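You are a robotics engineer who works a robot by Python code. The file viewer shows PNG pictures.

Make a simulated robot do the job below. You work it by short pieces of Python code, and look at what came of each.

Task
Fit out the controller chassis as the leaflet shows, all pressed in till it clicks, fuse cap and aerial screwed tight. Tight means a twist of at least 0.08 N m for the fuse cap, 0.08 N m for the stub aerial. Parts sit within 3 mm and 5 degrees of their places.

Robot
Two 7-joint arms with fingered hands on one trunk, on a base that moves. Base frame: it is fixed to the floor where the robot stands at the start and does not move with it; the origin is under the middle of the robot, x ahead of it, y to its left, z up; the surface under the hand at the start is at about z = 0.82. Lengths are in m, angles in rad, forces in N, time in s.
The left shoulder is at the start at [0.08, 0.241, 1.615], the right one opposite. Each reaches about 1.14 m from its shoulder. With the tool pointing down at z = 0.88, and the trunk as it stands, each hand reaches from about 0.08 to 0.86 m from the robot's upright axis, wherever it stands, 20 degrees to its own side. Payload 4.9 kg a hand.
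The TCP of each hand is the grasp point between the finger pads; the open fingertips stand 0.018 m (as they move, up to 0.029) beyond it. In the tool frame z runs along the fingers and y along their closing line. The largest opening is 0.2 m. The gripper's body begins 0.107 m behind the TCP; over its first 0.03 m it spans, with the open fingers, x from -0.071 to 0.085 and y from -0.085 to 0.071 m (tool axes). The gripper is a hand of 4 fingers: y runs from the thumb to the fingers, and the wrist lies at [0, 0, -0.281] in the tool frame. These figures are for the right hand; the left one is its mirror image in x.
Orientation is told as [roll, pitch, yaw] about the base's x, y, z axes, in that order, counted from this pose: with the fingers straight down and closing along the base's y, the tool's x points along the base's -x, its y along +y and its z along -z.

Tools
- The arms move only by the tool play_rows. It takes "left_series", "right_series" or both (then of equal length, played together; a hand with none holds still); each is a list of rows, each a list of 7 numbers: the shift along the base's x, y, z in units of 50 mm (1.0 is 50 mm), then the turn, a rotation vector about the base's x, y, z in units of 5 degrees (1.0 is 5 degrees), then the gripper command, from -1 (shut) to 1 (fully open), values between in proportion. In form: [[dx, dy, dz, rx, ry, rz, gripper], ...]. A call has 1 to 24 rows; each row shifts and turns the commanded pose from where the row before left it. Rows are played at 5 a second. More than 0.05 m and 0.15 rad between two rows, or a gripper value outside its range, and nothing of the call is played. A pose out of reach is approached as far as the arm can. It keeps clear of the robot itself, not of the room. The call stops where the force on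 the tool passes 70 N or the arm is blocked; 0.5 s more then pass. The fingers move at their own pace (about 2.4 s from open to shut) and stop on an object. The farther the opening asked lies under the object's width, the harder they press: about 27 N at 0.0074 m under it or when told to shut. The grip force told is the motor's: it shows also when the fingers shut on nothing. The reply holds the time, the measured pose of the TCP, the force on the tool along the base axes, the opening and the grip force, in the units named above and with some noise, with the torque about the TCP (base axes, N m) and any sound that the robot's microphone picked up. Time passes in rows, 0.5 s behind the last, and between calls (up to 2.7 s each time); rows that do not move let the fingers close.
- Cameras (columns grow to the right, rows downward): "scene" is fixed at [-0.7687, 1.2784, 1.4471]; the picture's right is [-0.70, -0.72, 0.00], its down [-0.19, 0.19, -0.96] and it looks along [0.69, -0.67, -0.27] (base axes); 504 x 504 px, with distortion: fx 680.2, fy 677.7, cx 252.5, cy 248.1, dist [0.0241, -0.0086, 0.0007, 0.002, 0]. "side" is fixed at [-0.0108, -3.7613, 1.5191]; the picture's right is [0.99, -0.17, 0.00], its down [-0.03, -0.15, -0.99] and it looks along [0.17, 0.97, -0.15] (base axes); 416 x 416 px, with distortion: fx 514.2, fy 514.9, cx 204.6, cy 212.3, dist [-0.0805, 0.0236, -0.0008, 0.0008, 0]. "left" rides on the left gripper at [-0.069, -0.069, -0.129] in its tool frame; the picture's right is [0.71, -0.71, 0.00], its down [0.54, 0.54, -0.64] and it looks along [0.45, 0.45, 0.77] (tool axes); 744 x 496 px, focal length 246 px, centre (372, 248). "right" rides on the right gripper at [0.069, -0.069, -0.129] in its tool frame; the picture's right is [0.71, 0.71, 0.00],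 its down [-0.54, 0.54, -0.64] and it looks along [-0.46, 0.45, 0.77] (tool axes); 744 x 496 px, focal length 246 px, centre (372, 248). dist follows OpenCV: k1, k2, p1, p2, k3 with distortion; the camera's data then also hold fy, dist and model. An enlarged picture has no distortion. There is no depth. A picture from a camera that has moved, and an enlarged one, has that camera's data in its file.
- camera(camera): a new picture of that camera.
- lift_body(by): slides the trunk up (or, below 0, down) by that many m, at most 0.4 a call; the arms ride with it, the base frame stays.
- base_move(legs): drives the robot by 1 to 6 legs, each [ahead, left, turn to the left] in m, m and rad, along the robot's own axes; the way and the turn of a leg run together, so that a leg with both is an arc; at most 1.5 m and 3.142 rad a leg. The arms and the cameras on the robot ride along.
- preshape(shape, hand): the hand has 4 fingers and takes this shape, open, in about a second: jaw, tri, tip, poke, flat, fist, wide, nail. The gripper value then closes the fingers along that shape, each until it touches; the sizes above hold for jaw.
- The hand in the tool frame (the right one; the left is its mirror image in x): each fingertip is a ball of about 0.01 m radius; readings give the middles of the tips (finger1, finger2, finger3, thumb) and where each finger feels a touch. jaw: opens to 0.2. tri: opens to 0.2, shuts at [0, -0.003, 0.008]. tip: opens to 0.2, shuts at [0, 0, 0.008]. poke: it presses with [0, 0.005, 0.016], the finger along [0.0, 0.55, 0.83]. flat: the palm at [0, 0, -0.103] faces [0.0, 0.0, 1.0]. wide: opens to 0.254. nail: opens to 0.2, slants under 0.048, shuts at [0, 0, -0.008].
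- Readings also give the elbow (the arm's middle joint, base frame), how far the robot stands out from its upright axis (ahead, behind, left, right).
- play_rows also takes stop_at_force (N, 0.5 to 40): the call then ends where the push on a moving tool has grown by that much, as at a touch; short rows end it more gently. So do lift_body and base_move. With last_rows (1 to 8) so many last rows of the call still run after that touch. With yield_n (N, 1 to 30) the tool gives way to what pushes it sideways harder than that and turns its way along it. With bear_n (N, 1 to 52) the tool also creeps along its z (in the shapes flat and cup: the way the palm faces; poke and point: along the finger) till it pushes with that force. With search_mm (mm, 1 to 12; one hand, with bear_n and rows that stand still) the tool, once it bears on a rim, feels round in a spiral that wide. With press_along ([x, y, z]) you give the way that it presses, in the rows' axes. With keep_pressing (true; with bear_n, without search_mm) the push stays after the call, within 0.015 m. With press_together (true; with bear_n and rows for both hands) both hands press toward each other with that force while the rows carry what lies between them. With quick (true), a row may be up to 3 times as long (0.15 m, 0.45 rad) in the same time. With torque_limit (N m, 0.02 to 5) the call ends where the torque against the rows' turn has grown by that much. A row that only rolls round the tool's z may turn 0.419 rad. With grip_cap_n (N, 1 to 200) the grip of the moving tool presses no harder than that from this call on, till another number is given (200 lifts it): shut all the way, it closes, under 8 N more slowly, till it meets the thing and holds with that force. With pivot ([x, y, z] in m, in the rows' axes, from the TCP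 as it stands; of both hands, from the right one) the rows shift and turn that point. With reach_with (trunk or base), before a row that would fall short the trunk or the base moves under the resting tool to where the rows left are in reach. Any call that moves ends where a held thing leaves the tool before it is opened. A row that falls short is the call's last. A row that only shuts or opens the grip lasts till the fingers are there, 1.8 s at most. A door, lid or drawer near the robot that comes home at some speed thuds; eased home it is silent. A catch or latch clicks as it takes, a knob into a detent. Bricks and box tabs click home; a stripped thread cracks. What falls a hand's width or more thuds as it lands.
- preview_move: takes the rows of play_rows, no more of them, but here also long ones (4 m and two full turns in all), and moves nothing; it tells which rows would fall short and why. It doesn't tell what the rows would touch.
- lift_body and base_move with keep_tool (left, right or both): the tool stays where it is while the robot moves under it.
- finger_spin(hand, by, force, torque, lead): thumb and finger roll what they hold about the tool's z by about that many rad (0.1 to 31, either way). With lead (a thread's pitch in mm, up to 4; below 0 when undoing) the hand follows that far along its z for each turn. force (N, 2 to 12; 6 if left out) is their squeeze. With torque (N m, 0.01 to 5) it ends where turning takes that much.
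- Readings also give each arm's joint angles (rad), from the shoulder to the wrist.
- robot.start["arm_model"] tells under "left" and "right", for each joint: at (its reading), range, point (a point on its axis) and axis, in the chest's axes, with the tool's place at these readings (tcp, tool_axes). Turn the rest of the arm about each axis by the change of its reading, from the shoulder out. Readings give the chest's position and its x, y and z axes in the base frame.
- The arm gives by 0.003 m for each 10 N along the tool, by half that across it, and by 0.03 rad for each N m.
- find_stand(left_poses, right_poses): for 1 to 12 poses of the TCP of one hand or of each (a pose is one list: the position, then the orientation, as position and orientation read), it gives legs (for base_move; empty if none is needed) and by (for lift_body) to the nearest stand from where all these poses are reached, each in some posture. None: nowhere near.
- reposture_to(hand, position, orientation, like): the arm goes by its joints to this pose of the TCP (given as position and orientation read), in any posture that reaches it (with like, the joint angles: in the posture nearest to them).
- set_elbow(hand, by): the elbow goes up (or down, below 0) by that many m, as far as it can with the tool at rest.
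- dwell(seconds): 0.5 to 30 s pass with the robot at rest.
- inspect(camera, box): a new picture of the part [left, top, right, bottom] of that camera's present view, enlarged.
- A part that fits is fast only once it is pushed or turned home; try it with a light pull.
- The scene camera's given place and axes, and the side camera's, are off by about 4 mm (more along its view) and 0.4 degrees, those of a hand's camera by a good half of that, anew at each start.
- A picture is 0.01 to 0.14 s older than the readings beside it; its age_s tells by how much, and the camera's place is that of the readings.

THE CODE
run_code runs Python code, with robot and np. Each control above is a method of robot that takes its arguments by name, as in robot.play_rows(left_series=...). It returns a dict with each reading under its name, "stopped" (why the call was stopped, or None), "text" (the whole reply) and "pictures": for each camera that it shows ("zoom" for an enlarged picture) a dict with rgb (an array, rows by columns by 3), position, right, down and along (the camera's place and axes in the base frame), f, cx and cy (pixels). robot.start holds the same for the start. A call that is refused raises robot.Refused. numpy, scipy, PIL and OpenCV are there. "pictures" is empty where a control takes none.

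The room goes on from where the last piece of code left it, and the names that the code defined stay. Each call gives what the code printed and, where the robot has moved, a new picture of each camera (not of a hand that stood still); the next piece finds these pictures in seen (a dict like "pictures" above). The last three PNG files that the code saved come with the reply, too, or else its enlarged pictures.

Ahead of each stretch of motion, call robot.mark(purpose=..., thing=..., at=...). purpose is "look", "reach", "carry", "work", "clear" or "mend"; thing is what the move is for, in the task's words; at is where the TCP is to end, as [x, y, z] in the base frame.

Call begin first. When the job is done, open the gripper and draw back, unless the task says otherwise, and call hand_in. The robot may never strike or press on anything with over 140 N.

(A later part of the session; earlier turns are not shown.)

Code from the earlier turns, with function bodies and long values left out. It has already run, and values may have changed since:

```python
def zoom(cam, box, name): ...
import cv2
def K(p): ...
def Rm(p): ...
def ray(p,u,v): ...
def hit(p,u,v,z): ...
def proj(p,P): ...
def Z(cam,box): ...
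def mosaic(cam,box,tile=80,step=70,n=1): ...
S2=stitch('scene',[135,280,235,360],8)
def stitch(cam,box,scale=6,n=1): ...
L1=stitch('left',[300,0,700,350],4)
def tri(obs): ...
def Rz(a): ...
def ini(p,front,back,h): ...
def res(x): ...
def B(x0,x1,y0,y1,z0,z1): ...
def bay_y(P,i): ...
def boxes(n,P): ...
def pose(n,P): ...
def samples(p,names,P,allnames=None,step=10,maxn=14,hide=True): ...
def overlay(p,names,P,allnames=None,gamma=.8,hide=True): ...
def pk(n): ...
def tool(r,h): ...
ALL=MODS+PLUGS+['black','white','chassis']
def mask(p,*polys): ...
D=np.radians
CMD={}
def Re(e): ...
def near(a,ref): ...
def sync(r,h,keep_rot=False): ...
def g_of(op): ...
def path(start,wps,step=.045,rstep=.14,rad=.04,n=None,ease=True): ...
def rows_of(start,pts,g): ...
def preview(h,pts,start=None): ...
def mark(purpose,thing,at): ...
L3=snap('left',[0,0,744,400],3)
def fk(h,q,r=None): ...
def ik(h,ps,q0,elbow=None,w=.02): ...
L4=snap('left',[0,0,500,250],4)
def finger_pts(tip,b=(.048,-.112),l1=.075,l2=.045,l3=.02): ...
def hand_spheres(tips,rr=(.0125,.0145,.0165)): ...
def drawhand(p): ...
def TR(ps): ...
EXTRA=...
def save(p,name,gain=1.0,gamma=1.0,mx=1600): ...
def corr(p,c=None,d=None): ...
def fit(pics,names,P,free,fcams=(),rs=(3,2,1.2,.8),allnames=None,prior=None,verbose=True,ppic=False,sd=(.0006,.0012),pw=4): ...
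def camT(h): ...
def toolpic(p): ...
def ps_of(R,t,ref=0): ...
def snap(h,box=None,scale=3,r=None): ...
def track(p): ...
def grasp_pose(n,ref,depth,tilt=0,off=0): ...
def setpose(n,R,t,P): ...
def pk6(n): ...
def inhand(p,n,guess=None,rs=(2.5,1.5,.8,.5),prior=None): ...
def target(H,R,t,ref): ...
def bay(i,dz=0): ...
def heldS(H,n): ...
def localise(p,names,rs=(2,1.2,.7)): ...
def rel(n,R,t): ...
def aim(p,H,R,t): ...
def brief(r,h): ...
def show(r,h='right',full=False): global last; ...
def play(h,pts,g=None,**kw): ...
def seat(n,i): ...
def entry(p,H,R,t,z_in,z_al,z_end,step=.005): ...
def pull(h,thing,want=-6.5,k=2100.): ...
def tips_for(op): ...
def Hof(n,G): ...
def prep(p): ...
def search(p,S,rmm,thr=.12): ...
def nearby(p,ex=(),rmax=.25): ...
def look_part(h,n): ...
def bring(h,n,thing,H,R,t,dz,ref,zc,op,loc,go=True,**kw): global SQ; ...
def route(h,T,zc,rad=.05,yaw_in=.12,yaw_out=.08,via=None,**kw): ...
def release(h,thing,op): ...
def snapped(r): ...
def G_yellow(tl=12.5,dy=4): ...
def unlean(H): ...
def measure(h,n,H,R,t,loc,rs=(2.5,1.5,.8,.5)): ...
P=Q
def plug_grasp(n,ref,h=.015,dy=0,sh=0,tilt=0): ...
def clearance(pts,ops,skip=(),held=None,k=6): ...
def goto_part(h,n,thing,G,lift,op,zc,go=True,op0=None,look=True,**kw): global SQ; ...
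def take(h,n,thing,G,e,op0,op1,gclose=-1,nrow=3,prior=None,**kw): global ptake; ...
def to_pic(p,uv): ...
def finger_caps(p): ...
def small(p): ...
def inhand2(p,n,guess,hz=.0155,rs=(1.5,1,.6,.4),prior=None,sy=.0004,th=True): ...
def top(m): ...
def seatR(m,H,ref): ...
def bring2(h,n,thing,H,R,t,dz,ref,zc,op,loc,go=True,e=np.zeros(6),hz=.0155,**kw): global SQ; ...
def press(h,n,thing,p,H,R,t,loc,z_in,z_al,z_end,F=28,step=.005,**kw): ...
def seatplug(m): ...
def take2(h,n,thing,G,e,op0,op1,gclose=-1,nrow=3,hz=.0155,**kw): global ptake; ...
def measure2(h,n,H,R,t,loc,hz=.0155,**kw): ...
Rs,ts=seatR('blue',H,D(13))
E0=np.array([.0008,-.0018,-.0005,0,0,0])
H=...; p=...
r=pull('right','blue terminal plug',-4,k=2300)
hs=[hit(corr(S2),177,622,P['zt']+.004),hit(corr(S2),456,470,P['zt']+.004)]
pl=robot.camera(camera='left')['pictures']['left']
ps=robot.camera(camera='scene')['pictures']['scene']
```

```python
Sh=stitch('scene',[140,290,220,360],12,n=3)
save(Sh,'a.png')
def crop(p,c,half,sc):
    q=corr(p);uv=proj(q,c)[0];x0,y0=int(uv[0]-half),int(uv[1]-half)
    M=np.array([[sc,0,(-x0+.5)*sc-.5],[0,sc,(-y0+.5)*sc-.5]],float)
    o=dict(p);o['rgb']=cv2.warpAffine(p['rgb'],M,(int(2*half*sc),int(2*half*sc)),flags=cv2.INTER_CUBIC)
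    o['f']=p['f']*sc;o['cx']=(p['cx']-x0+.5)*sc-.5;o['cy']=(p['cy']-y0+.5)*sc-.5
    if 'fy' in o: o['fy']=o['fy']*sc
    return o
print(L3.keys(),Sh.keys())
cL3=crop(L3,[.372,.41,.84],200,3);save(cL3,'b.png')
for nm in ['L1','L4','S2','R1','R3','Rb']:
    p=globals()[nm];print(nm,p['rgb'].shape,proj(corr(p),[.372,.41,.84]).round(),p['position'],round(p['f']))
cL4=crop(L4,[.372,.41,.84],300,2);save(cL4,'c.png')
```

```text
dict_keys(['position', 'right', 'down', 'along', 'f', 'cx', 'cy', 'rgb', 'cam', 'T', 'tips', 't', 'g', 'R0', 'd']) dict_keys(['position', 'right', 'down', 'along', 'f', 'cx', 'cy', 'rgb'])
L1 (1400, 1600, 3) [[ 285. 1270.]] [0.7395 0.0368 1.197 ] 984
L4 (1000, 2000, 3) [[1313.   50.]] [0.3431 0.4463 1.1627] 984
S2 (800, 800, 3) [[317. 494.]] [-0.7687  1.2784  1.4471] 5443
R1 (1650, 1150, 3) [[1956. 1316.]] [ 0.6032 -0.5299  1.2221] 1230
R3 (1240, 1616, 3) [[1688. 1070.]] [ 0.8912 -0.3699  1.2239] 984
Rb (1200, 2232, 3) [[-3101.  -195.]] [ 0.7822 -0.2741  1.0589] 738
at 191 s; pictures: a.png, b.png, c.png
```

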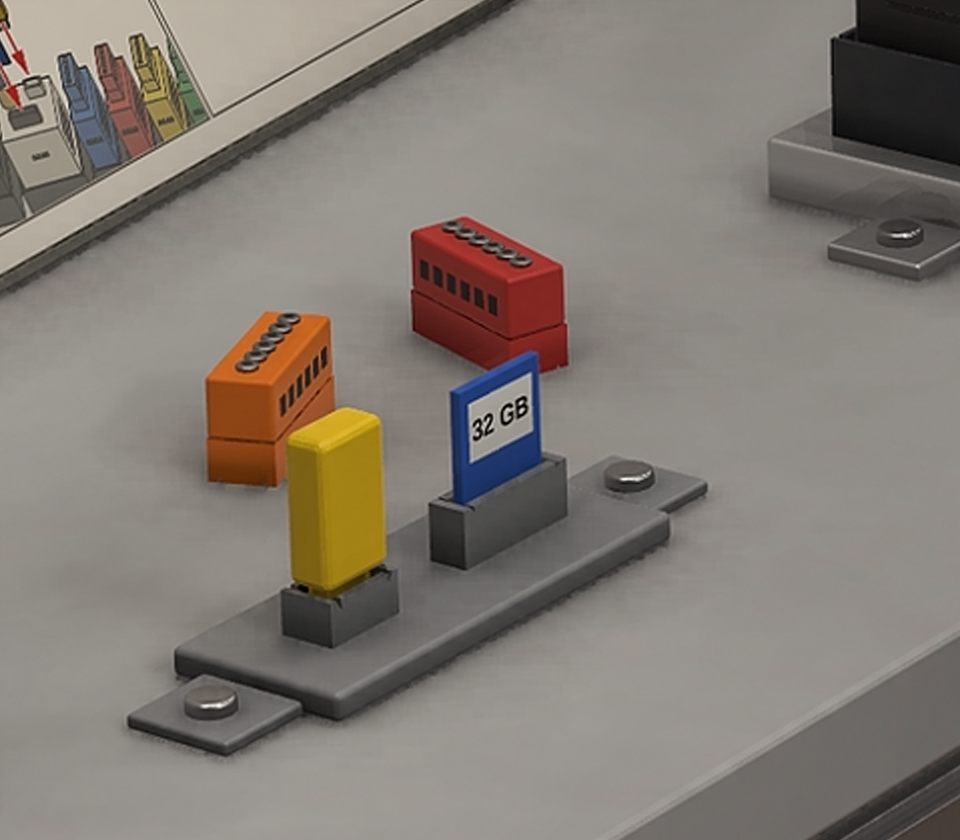

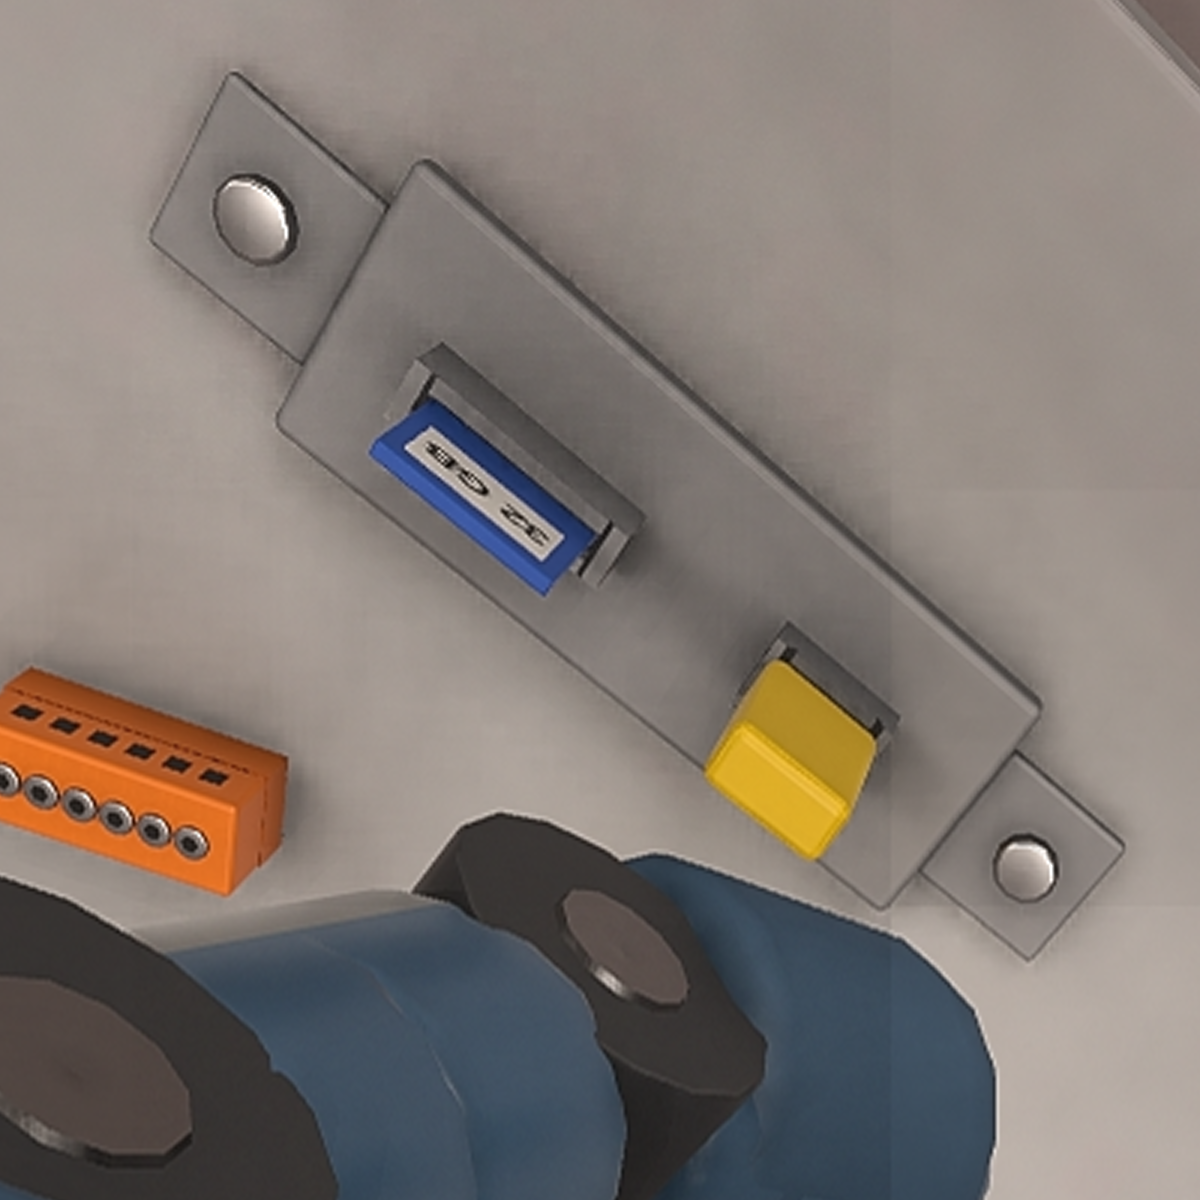

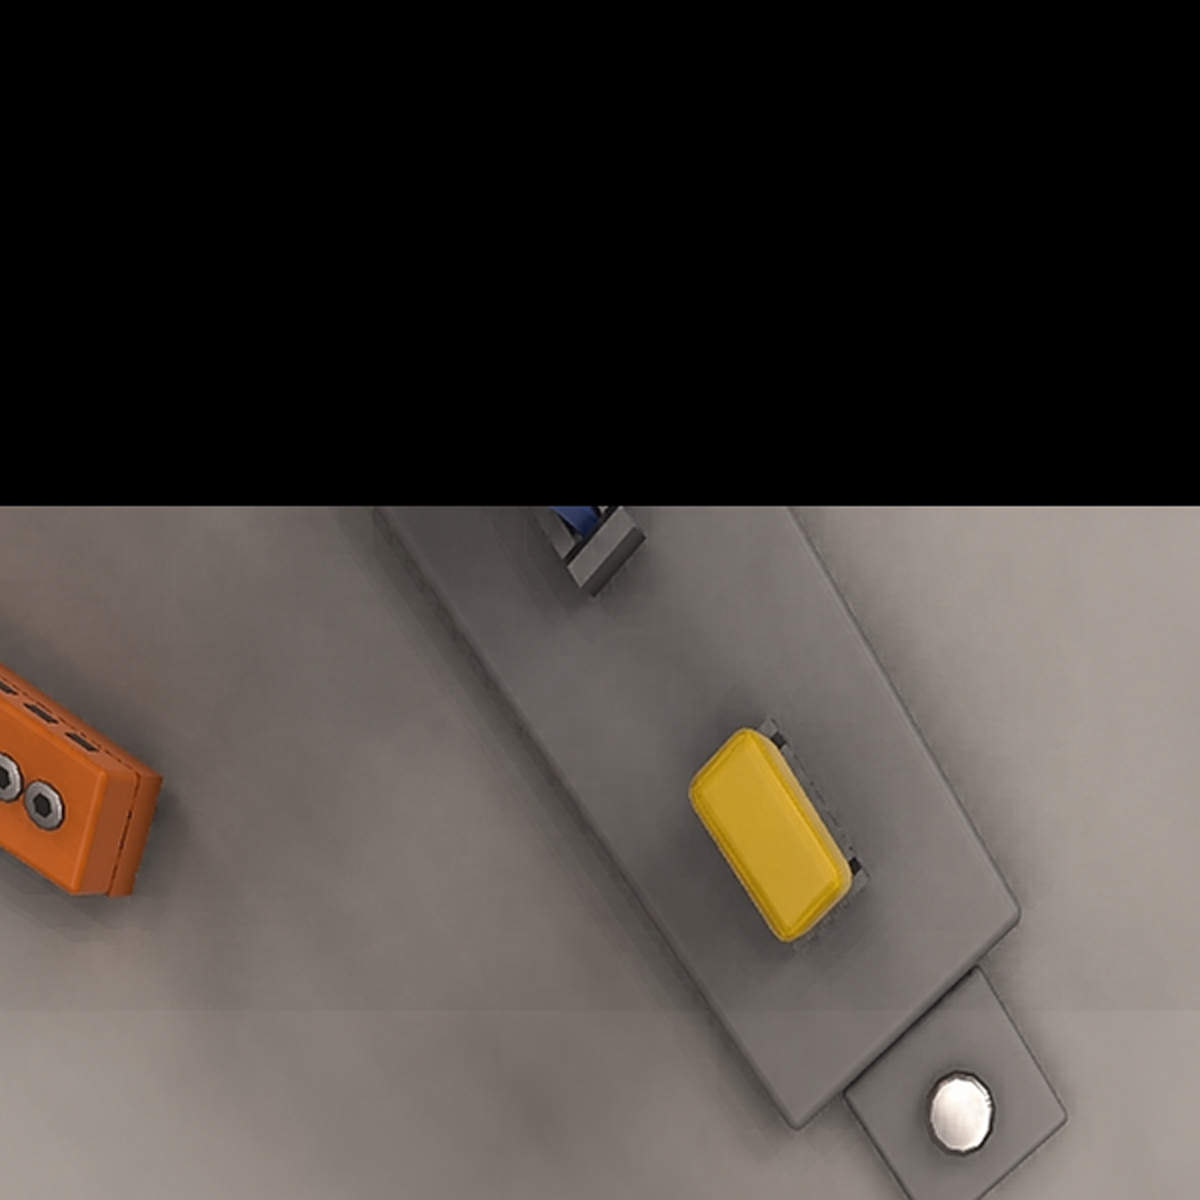

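```python
print({k:(v if k!='rgb' else 0) for k,v in S2.items()})
Sh['cam']='scene'
for k in S2:
    if k not in Sh: Sh[k]=S2[k]
a=corr(Sh);b=corr(cL3);c=corr(cL4)
pts={'screwL':[(a,211,696),(b,1026,868),(c,962,1112)],'screwR':[(a,629,472),(b,254,218)],
'card top front R':[(a,539,354),(b,381,437)],'card top front L':[(a,457,394),(b,554,583)],'card top back L':[(a,449,391),(b,545,597)],
'don top centre':[(a,335,426),(b,778,792),(c,768,838)],
'plate front L':[(a,337,700),(b,1041,707),(c,1018,915)],'plate back L':[(a,176,652),(b,884,908),(c,796,1128)],'plate front R':[(a,670,517),(b,424,160)],
'slot top front L':[(a,466,510),(b,630,537)],'slot top front R':[(a,567,458),(b,418,359)],'slot bot front L':[(a,467,569),(b,644,520)],'slot bot front R':[(a,567,515),(b,442,343)],
'sock bot front L':[(a,333,646),(b,899,720)],'sock bot front R':[(a,399,610),(b,789,622)],'sock top front R':[(a,398,570),(b,772,644)]}
TT={}
for k,v in pts.items():
    TT[k],e=tri(v);print(k,TT[k],e)
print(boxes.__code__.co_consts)
```

```text
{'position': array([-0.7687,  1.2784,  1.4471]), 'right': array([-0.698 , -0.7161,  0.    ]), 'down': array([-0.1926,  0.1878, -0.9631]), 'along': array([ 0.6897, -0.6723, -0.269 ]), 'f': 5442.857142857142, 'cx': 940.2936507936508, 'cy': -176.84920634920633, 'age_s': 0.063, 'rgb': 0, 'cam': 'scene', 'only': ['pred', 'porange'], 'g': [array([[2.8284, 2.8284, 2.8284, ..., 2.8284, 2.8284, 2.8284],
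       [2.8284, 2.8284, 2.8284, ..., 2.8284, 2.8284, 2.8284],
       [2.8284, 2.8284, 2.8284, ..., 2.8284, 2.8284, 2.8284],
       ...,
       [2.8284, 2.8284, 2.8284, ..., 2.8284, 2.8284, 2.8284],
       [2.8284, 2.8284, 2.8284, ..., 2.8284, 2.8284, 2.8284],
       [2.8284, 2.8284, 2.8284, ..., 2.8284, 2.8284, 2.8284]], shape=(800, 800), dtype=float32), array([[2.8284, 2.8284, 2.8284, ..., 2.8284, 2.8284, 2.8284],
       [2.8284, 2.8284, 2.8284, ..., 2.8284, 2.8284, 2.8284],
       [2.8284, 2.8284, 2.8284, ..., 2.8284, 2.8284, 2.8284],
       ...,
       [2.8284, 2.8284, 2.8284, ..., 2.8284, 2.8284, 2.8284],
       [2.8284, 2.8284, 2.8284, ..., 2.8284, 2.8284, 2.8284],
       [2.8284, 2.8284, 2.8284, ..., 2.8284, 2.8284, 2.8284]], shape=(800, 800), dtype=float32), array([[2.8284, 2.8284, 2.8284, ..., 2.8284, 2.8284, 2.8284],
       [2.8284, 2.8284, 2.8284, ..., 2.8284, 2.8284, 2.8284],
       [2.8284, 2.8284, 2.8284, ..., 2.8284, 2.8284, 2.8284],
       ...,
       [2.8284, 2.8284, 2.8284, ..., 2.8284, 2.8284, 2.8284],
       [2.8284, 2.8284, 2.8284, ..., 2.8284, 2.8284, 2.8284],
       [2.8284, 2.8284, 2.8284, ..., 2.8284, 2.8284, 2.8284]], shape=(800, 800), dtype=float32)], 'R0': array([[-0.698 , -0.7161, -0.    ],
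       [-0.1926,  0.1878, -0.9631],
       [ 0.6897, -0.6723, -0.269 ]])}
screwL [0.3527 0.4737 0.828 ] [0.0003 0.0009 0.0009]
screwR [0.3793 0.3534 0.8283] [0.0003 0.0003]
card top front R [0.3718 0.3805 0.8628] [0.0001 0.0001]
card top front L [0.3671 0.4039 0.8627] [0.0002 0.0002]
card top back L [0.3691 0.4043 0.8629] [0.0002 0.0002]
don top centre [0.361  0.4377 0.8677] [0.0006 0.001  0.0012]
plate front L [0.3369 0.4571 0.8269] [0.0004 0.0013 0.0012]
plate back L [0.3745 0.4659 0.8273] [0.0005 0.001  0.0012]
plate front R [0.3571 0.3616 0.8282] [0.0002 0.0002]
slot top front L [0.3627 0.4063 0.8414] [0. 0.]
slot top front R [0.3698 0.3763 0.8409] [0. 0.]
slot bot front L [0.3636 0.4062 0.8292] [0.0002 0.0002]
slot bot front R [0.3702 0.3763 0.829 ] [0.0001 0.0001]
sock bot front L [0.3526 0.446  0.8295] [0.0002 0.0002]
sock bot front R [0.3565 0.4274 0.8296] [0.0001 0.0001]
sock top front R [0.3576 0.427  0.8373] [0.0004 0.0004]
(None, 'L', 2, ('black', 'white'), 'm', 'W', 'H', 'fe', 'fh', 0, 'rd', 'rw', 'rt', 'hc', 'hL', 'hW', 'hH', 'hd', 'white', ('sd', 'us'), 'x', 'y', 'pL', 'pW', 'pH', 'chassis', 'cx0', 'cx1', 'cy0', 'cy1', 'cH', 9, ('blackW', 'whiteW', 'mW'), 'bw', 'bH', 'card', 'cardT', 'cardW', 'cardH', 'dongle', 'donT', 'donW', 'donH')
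at 191 s; pictures: none, as the robot has not moved
```

```python
for k in ['g','only']: Sh.pop(k,None)
Rh=Rz(D(12.5))
EXTRA['plate']=(Rh,np.array([.3660,.4135,.8247]),np.array([.020,.050,.0035]))
EXTRA['tabs']=(Rh,np.array([.3660,.4135,.8240]),np.array([.012,.073,.0035]))
EXTRA['cardslot']=(Rh,np.array([.3705,.3924,.835]),np.array([.0045,.0158,.0065]))
EXTRA['card']=(Rh,np.array([.3705,.3924,.847]),np.array([.0015,.0125,.016]))
EXTRA['dongle']=(Rh,np.array([.3603,.4377,.848]),np.array([.005,.010,.020]))
# leaflet plane from L3: bottom edge on table
q=corr(L3);s=2232/1600
for u,v in [(0,186),(200,287),(400,392),(607,489)]: print(hit(q,u*s,v*s,P['zt']).round(4))
Rl,cl,hl=EXTRA['leaflet'];print(Rl.round(3))
for u,v in [(0,186),(200,287),(400,392),(607,489)]: print(((hit(q,u*s,v*s,P['zt'])-cl)@Rl).round(4))
for dy,sh,tl in [(-14,-.004,0),(-16,-.004,0),(-18,-.004,0),(-20,-.004,0),(-18,-.005,1),(-18,-.005,-1)]:
    G=plug_grasp('pred',D(-5),h=.016,dy=D(dy),sh=sh,tilt=D(tl));print(dy,sh,tl,G[:3].round(4))
    SQ=False;clearance([G],.028,k=5)
    SQ='both';clearance([G],.014,k=5,skip=['pred'])
```

```text
[0.6247 0.178  0.8217]
[0.5969 0.2597 0.8217]
[0.5646 0.3642 0.8217]
[0.5118 0.4997 0.8217]
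[[ 0.843 -0.331  0.423]
 [ 0.296  0.944  0.148]
 [-0.449  0.     0.894]]
[ 0.0007 -0.126  -0.1527]
[ 0.0014 -0.0397 -0.1524]
[ 0.005   0.0696 -0.1505]
[ 0.0006  0.2149 -0.1528]
-14 -0.004 0 [0.4573 0.3235 0.8457]
clearance mm: [('leaflet', -6, 0.0), ('table', 4, 0.0), ('pred', 4, 0.0), ('leafstand', 9, 0.0), ('porange', 12, 0.0)]
clearance mm: [('leaflet', -6, 0.0), ('plate', 2, 0.0), ('table', 4, 0.0), ('tabs', 8, 0.0), ('leafstand', 9, 0.0)]
-16 -0.004 0 [0.4573 0.3235 0.8457]
clearance mm: [('leaflet', -3, 0.0), ('table', 4, 0.0), ('pred', 4, 0.0), ('leafstand', 12, 0.0), ('porange', 12, 0.0)]
clearance mm: [('leaflet', -3, 0.0), ('plate', 1, 0.0), ('table', 4, 0.0), ('tabs', 6, 0.0), ('cardslot', 10, 0.0)]
-18 -0.004 0 [0.4573 0.3235 0.8457]
clearance mm: [('leaflet', 0, 0.0), ('pred', 3, 0.0), ('table', 4, 0.0), ('porange', 13, 0.0), ('leafstand', 15, 0.0)]
clearance mm: [('plate', 0, 0.0), ('leaflet', 0, 0.0), ('table', 4, 0.0), ('tabs', 5, 0.0), ('cardslot', 7, 0.0)]
-20 -0.004 0 [0.4573 0.3235 0.8457]
clearance mm: [('pred', 3, 0.0), ('leaflet', 3, 0.0), ('table', 4, 0.0), ('porange', 14, 0.0), ('card', 18, 0.0)]
clearance mm: [('plate', -1, 0.0), ('tabs', 3, 0.0), ('leaflet', 3, 0.0), ('table', 4, 0.0), ('card', 4, 0.0)]
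-18 -0.005 1 [0.4564 0.3236 0.8457]
clearance mm: [('leaflet', 0, 0.0), ('pred', 3, 0.0), ('table', 4, 0.0), ('porange', 13, 0.0), ('leafstand', 16, 0.0)]
clearance mm: [('leaflet', 0, 0.0), ('plate', 2, 0.0), ('table', 3, 0.0), ('tabs', 7, 0.0), ('cardslot', 8, 0.0)]
-18 -0.005 -1 [0.4561 0.3237 0.8457]
clearance mm: [('leaflet', 2, 0.0), ('pred', 3, 0.0), ('table', 4, 0.0), ('porange', 12, 0.0), ('leafstand', 16, 0.0)]
clearance mm: [('plate', -2, 0.0), ('leaflet', 2, 0.0), ('table', 3, 0.0), ('tabs', 4, 0.0), ('cardslot', 8, 0.0)]
at 191 s; pictures: none, as the robot has not moved
```

```python
G=plug_grasp('pred',D(-5),h=.016,dy=D(-17),sh=-.004)
goto_part('right','pred','red terminal plug',G,.035,.028,.955,go=False,rad=.03,yaw_in=0,yaw_out=.03)
```

```text
clearance mm: [('pblue', 7, 0.25), ('leafstand', 12, 6.25), ('leaflet', 14, 8.0), ('white', 20, 0.0), ('pred', 21, 8.0), ('red', 21, 0.0)]
9 rows: every row is in reach
right fingertips at the last pose, as now bent (base frame): [[0.35, 0.365, 0.873], [0.462, 0.335, 0.873], [0.564, 0.279, 0.874], [0.452, 0.311, 0.873]]
at 191 s; pictures: scene, side
```

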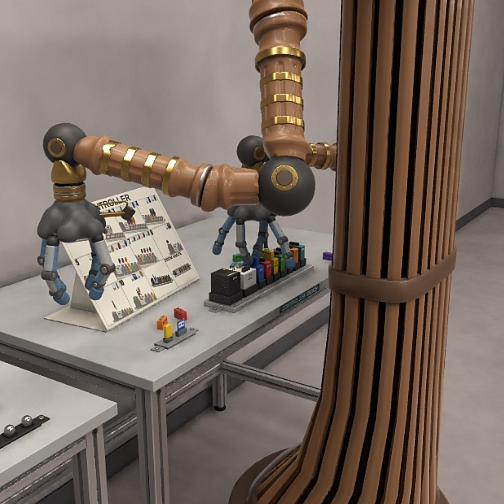

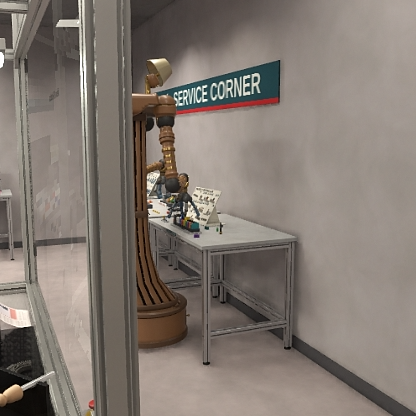

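```python
r=release('right','blue terminal plug',.021)
p,e=goto_part('right','pred','red terminal plug',G,.035,.028,.955,op0=.021,rad=.03,yaw_in=0,yaw_out=.03)
pH1=snap('right',[0,0,744,400],3);save(pH1,'b.png')
```

```text
t 193.1 | pos [0.4804 0.0601 0.9189] ori [ 0.23 -0.06 12.61] F [0.3, 0.5, 0.5] meanF None T [0.0, 0.01, 0.0] open 0.0225 grip 0.1
    err mm [ 0.6 -1.  -1.1] j [-1.461, -0.405, 0.447, 2.068, 0.173, -1.691, -0.504] side [0.1464, 0.0002, -0.0134] [-0.146, 0.0001, -0.0131]
clearance mm: [('pblue', 7, 0.25), ('leafstand', 12, 6.25), ('leaflet', 14, 8.0), ('white', 20, 0.0), ('red', 20, 0.0), ('pred', 21, 8.0)]
clearance mm: [('pblue', 7, 0.25), ('blue', 21, 0.25), ('white', 21, 0.0)]
t 195.3 | pos [0.4571 0.3219 0.8809] ori [ -0.23   0.29 -22.06] F [0.0, 0.1, 0.3] meanF None T [0.01, -0.02, -0.02] open 0.0291 grip 0.0
    err mm [-0.2 -1.6  0.2] j [-1.454, 0.201, 0.435, 1.438, -0.08, -1.623, 0.056] side [0.1464, 0.0002, -0.0134] [-0.146, 0.0001, -0.0131]
0 right [ 0.2  1.6 -0.5  1.1 -1.3  0.1] pred:43/0.2 porange:61/0.6 black:74/2.4 white:10/2.0 chassis:128/0.6
tracking error by picture mm [ 0.3 -2.4  0.6] deg [-0.38  0.19 -0.12]
0 right [ 0.2  1.6 -0.5  1.1 -1.3  0.1] pred:44/0.3
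part moved by [0.0277 0.0139 0.0324]
at 195 s; pictures: scene, right, side, a.png, b.png
```

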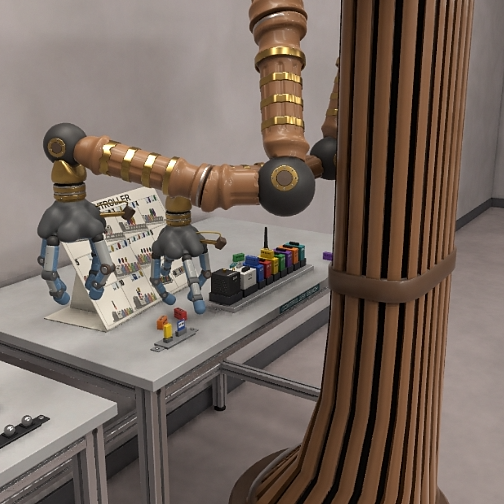

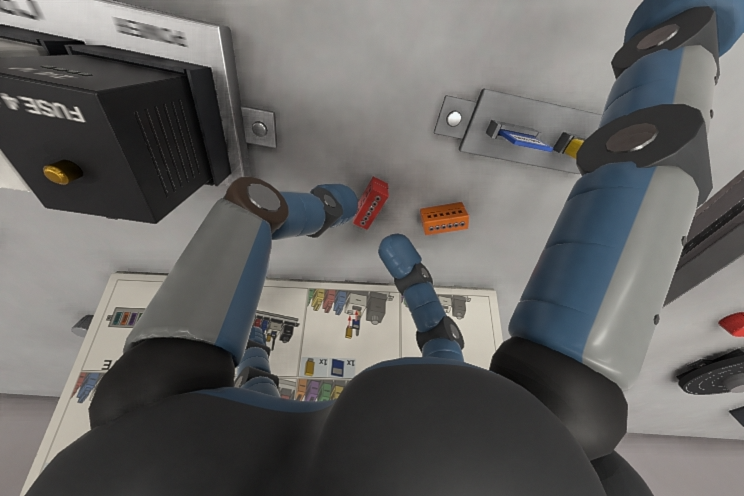

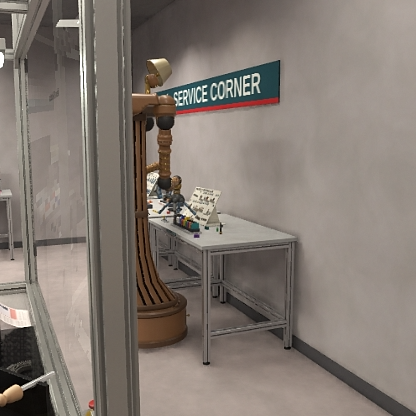

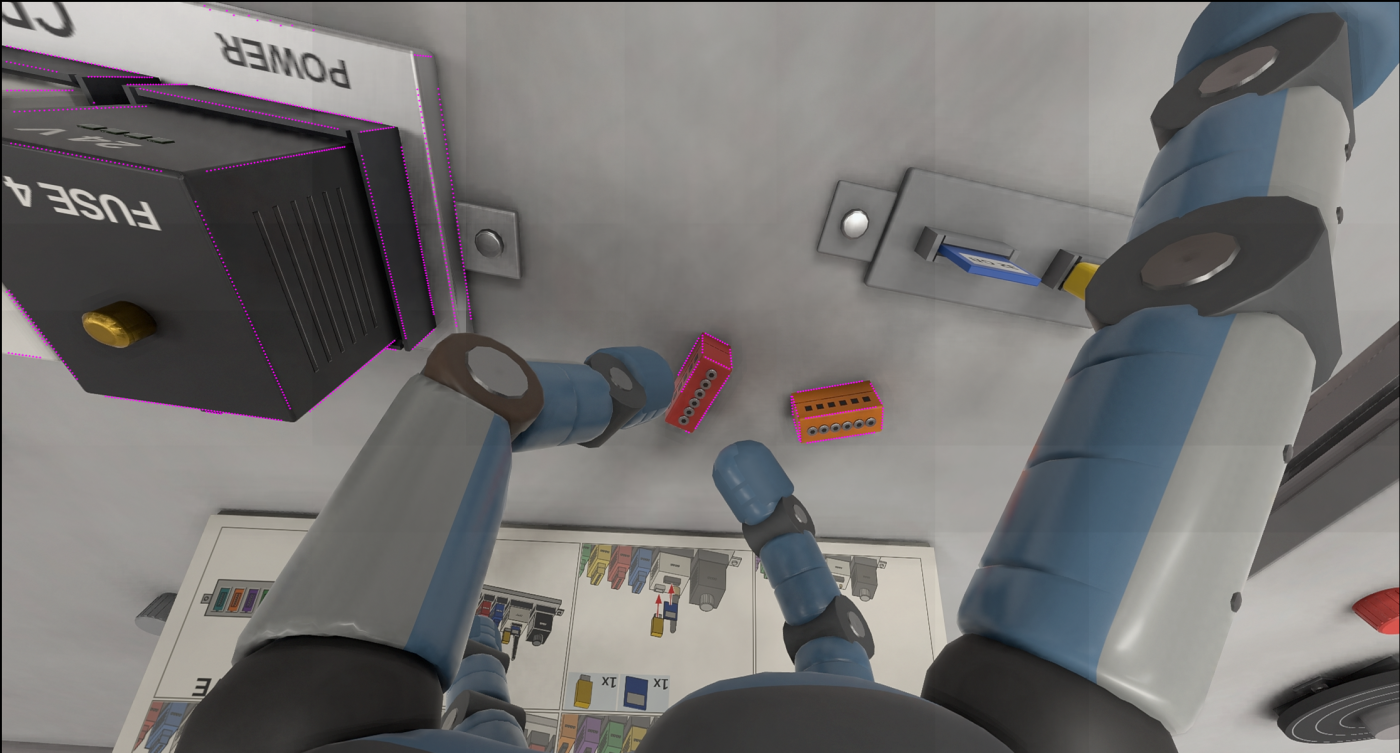

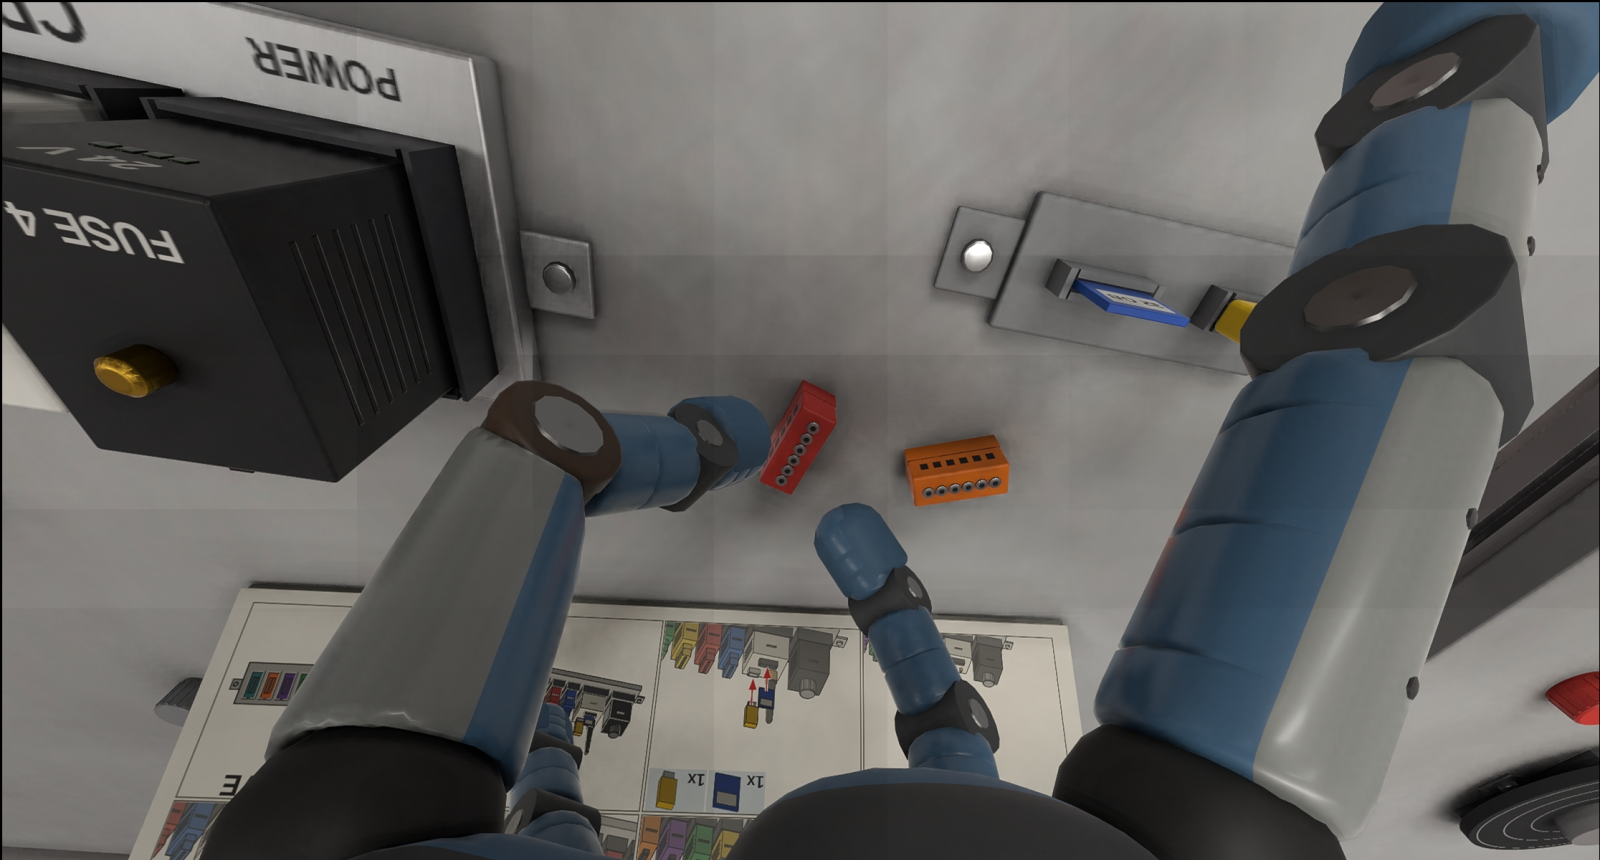

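```python
q=corr(p);s=p['rgb'].shape[1]/1400
for u,v in [(221,514),(330,518),(600,530),(930,547)]:
    X=hit(q,u*s,v*s,P['zt']+.001);print(X.round(4),((X-cl)@Rl).round(4))
pHred=p
pStud1=snap('right',[10,130,134,212],6);pCard1=snap('right',[430,80,600,180],6)
for z in (pStud1,pCard1):
    if 'd' in p: z['d']=p['d']
print(p.get('d'))
save(pStud1,'a.png',gamma=.7);save(pCard1,'b.png')
G=plug_grasp('pred',CMD['right'][5],h=.016,dy=D(-17),sh=-.004);print(G,e)
SQ=False;clearance([G],.028,k=5)
Rt,tt=TR(G)
for x in(.146,-.146): print(((tt+Rt@[x,0,-.013]-cl)@Rl).round(4))
```

```text
[0.6542 0.1037 0.8227] [ 0.0032 -0.2059 -0.1503]
[0.6329 0.162  0.8227] [ 0.0024 -0.1438 -0.1507]
[0.5805 0.3102 0.8227] [ 0.002   0.0134 -0.1509]
[0.5151 0.5017 0.8227] [ 0.0035  0.2157 -0.1502]
[ 0.0002  0.0016 -0.0005  0.0011 -0.0013  0.0001]
[ 0.4573  0.3235  0.8457  0.      0.     -0.3829] [ 0.0003 -0.0024  0.0006 -0.0066  0.0033 -0.002 ]
clearance mm: [('leaflet', -2, 0.0), ('pred', 3, 0.0), ('table', 4, 0.0), ('porange', 13, 0.0), ('leafstand', 13, 0.0)]
[-0.2122  0.163  -0.2182]
[-0.016  -0.0295 -0.1197]
at 195 s; pictures: a.png, b.png
```

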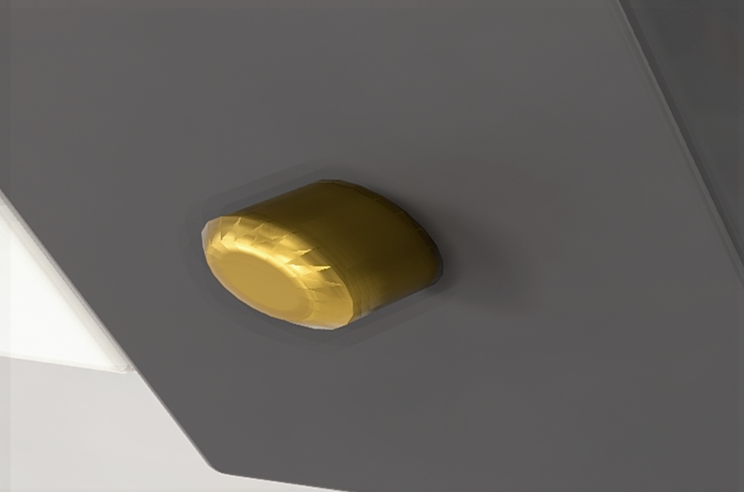

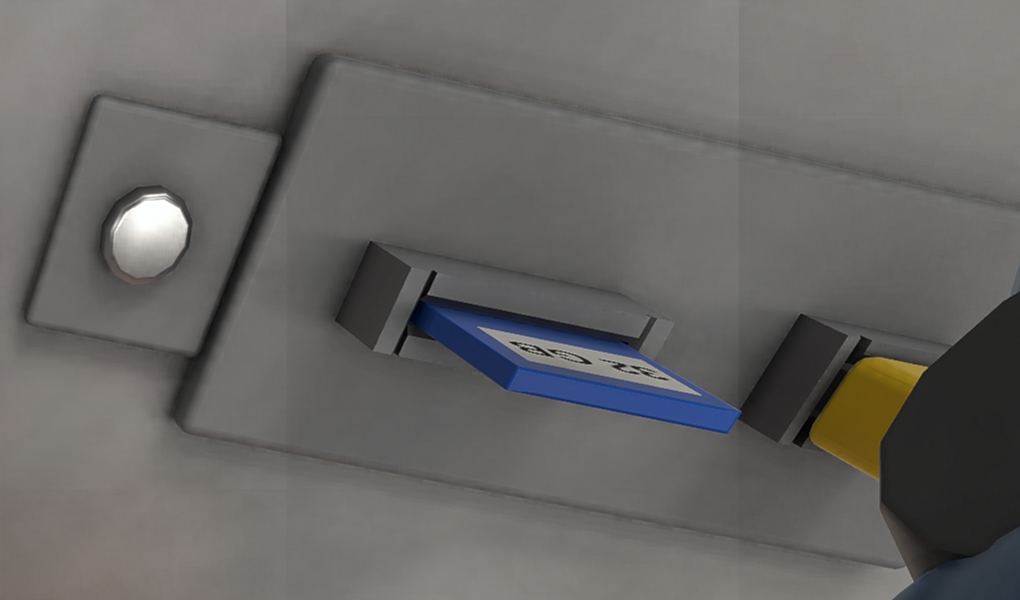

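```python
H=take2('right','pred','red terminal plug',G,e,.028,.027,nrow=3,hz=.016)
print(last['right_fingertips'],last['right_touch'])
save(ptake,'b.png')
```

```text
t 197.4 | pos [0.4555 0.3241 0.8429] ori [  0.   0. -22.] F [0.4, 0.1, -0.1] meanF [0.09, -0.06, 0.19] T [0.0, 0.01, -0.01] open 0.0114 grip 27.0
    > right_touch: [-, [-0.0026, 0.0069, 0.0076], -, [0.0, -0.0067, 0.0069]]
    err mm [-1.5 -1.9 -2.2] j [-1.443, 0.208, 0.424, 1.34, -0.086, -1.525, 0.061] side [0.1416, 0.0003, -0.0085] [-0.1413, 0.0001, -0.0079]
0 right [] pred:26/1.2
in hand: bottom centre mm [-2.8  0.5 21.4] axes x [ 0.958 -0.288 -0.   ] z [-0. -0. -1.] tips mid y 0.4
world tilt deg [-0.2   0.06] z 1.1
[[0.1416, 0.0003, -0.0085], [-0.0018, 0.0141, 0.0074], [-0.1413, 0.0001, -0.0079], [-0.0001, -0.0132, 0.0076]] [None, [-0.0026, 0.0069, 0.0076], None, [0.0, -0.0067, 0.0069]]
at 197 s; pictures: scene, right, side, a.png, b.png
```

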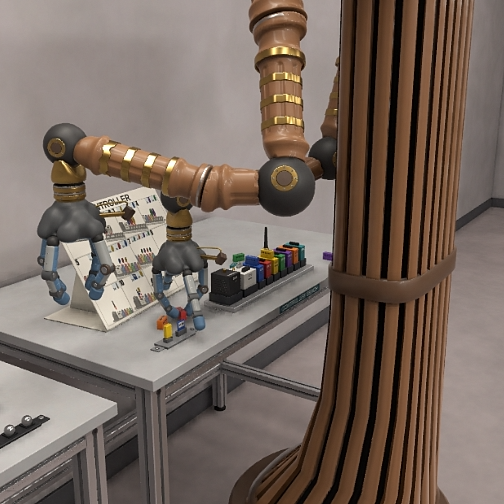

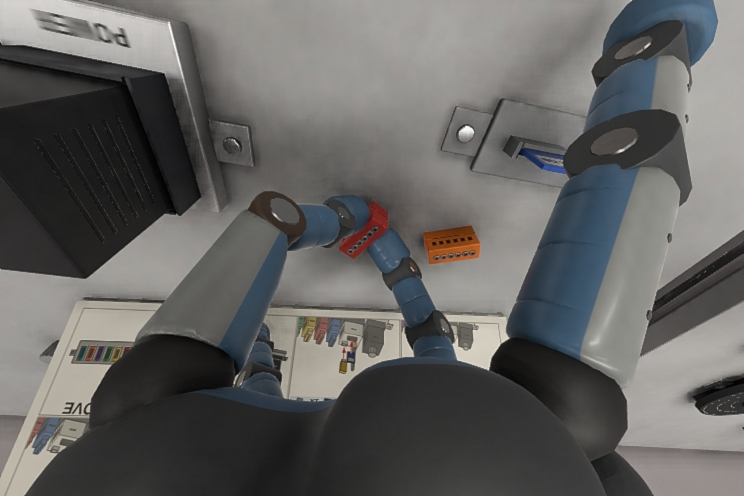

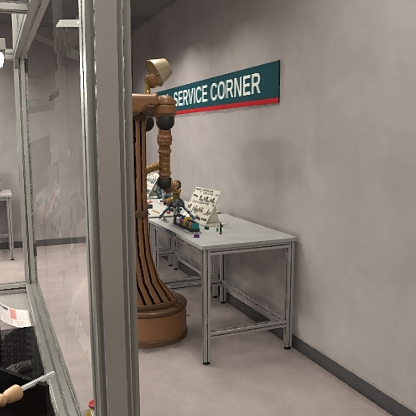

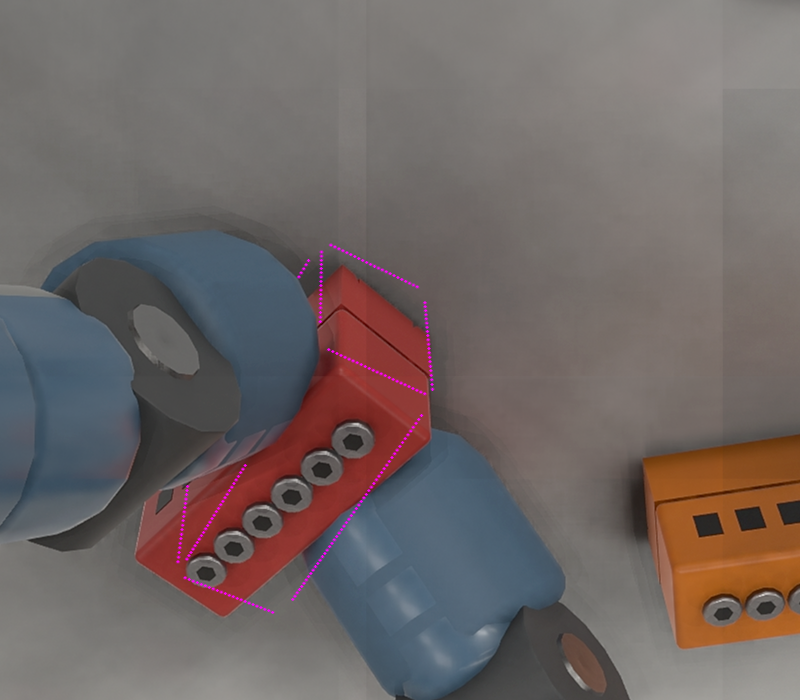

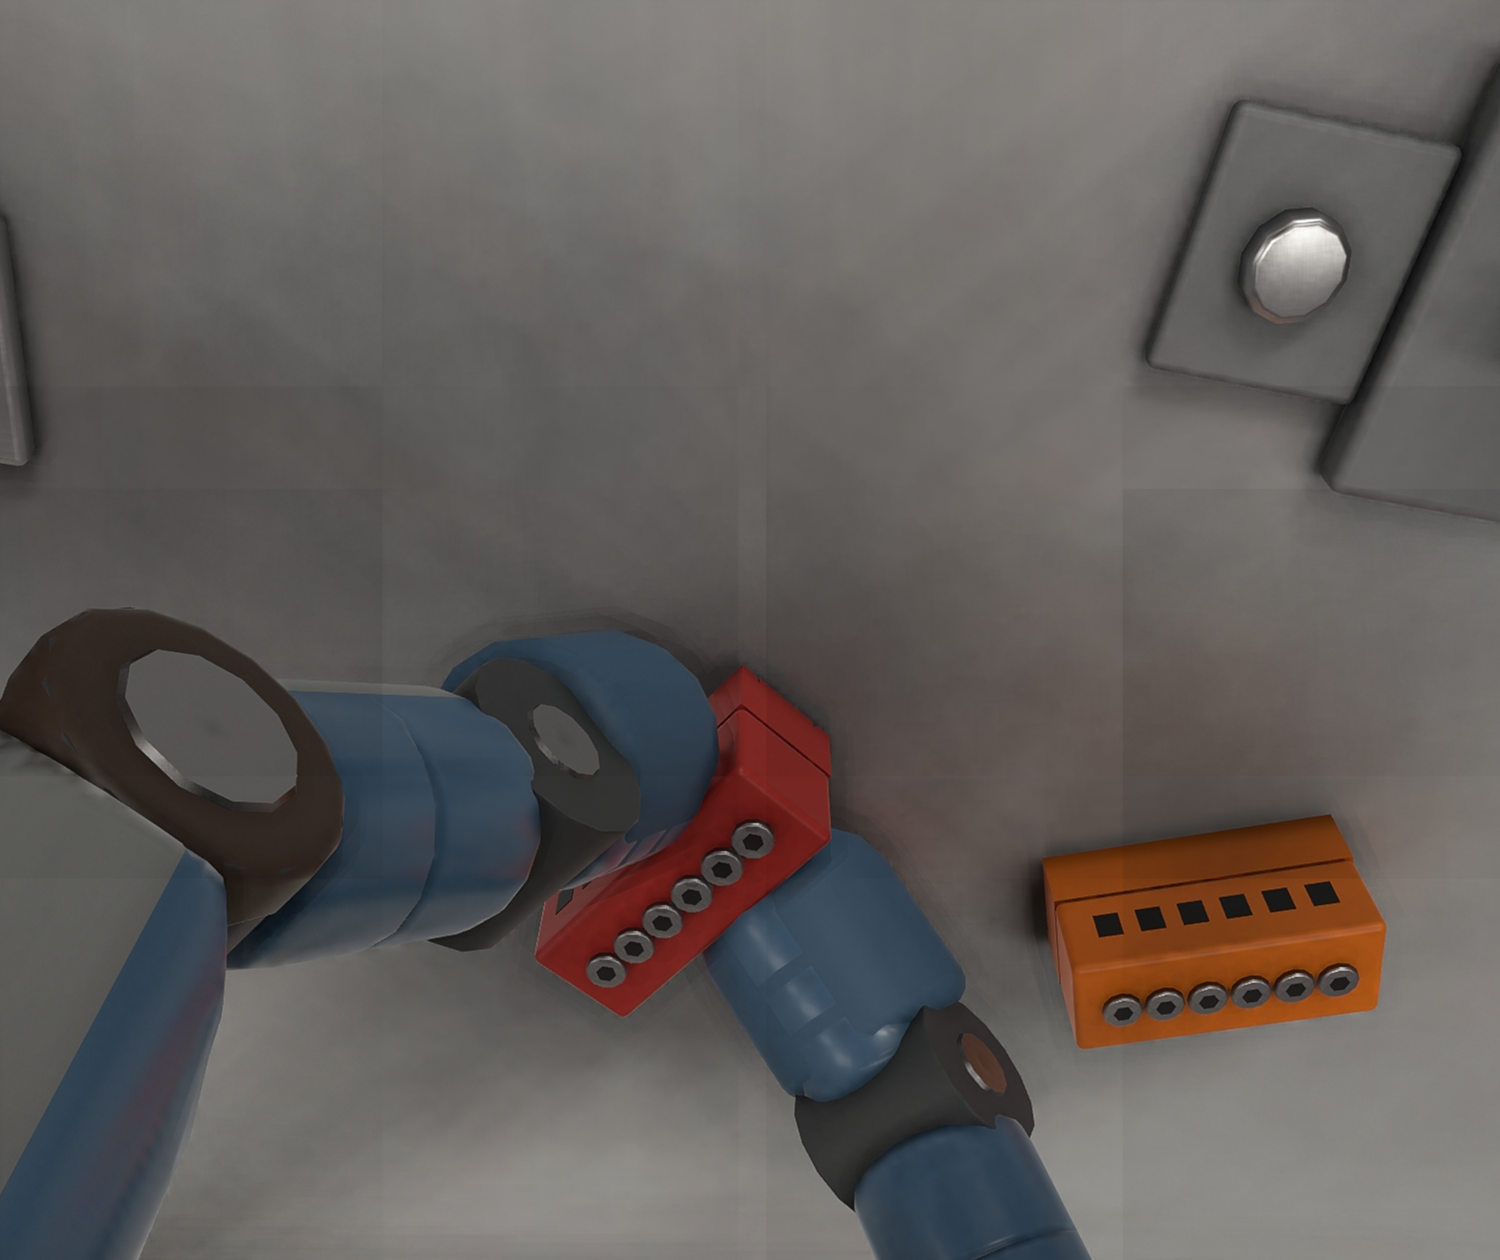

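```python
Hg=(np.diag([1.,-1,-1]),np.array([-.005,.0004,.0225]))
for it in range(2):
    H,q=inhand2(ptake,'pred',Hg,.016,rs=(3,2,1,.6,.4),prior={'pred.p':.004,'pred.r':.004});Hg=H
print('world tilt deg',np.degrees([P['pred.r'],P['pred.p']]).round(2),'z',round(P['pred.z']*1000,1))
save(overlay(q,['pred'],P,ALL)[400:1100,400:1200],'a.png')
Rs,ts=seatR('red',H,D(13))
bring2('right','pred','red terminal plug',H,Rs,ts,.0125,D(13),.96,.011,[],go=False,e=E0,rad=.03,yaw_in=0,yaw_out=.03)
```

```text
0 right [] pred:78/0.5
in hand: bottom centre mm [-6.1  0.5 22.4] axes x [ 0.999 -0.044 -0.001] z [-0.001 -0.002 -1.   ] tips mid y 0.4
0 right [] pred:78/0.5
in hand: bottom centre mm [-6.1  0.5 22.4] axes x [ 0.999 -0.044 -0.002] z [-0.002 -0.004 -1.   ] tips mid y 0.4
world tilt deg [-0.4  -0.06] z 0.1
target [0.4818 0.0219 0.9327] [-0.5 -0.2 10.1]
clearance mm: [('pblue', 2, 10.0), ('red', 5, 10.0), ('pyellow', 7, 10.0), ('leaflet', 8, 0.0), ('card', 12, 0.0), ('leafstand', 13, 0.0)]
11 rows: every row is in reach
right fingertips at the last pose, as now bent (base frame): [[0.341, -0.003, 0.941], [0.48, 0.036, 0.926], [0.619, 0.047, 0.943], [0.483, 0.009, 0.926]]
at 197 s; pictures: scene, side, a.png
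```

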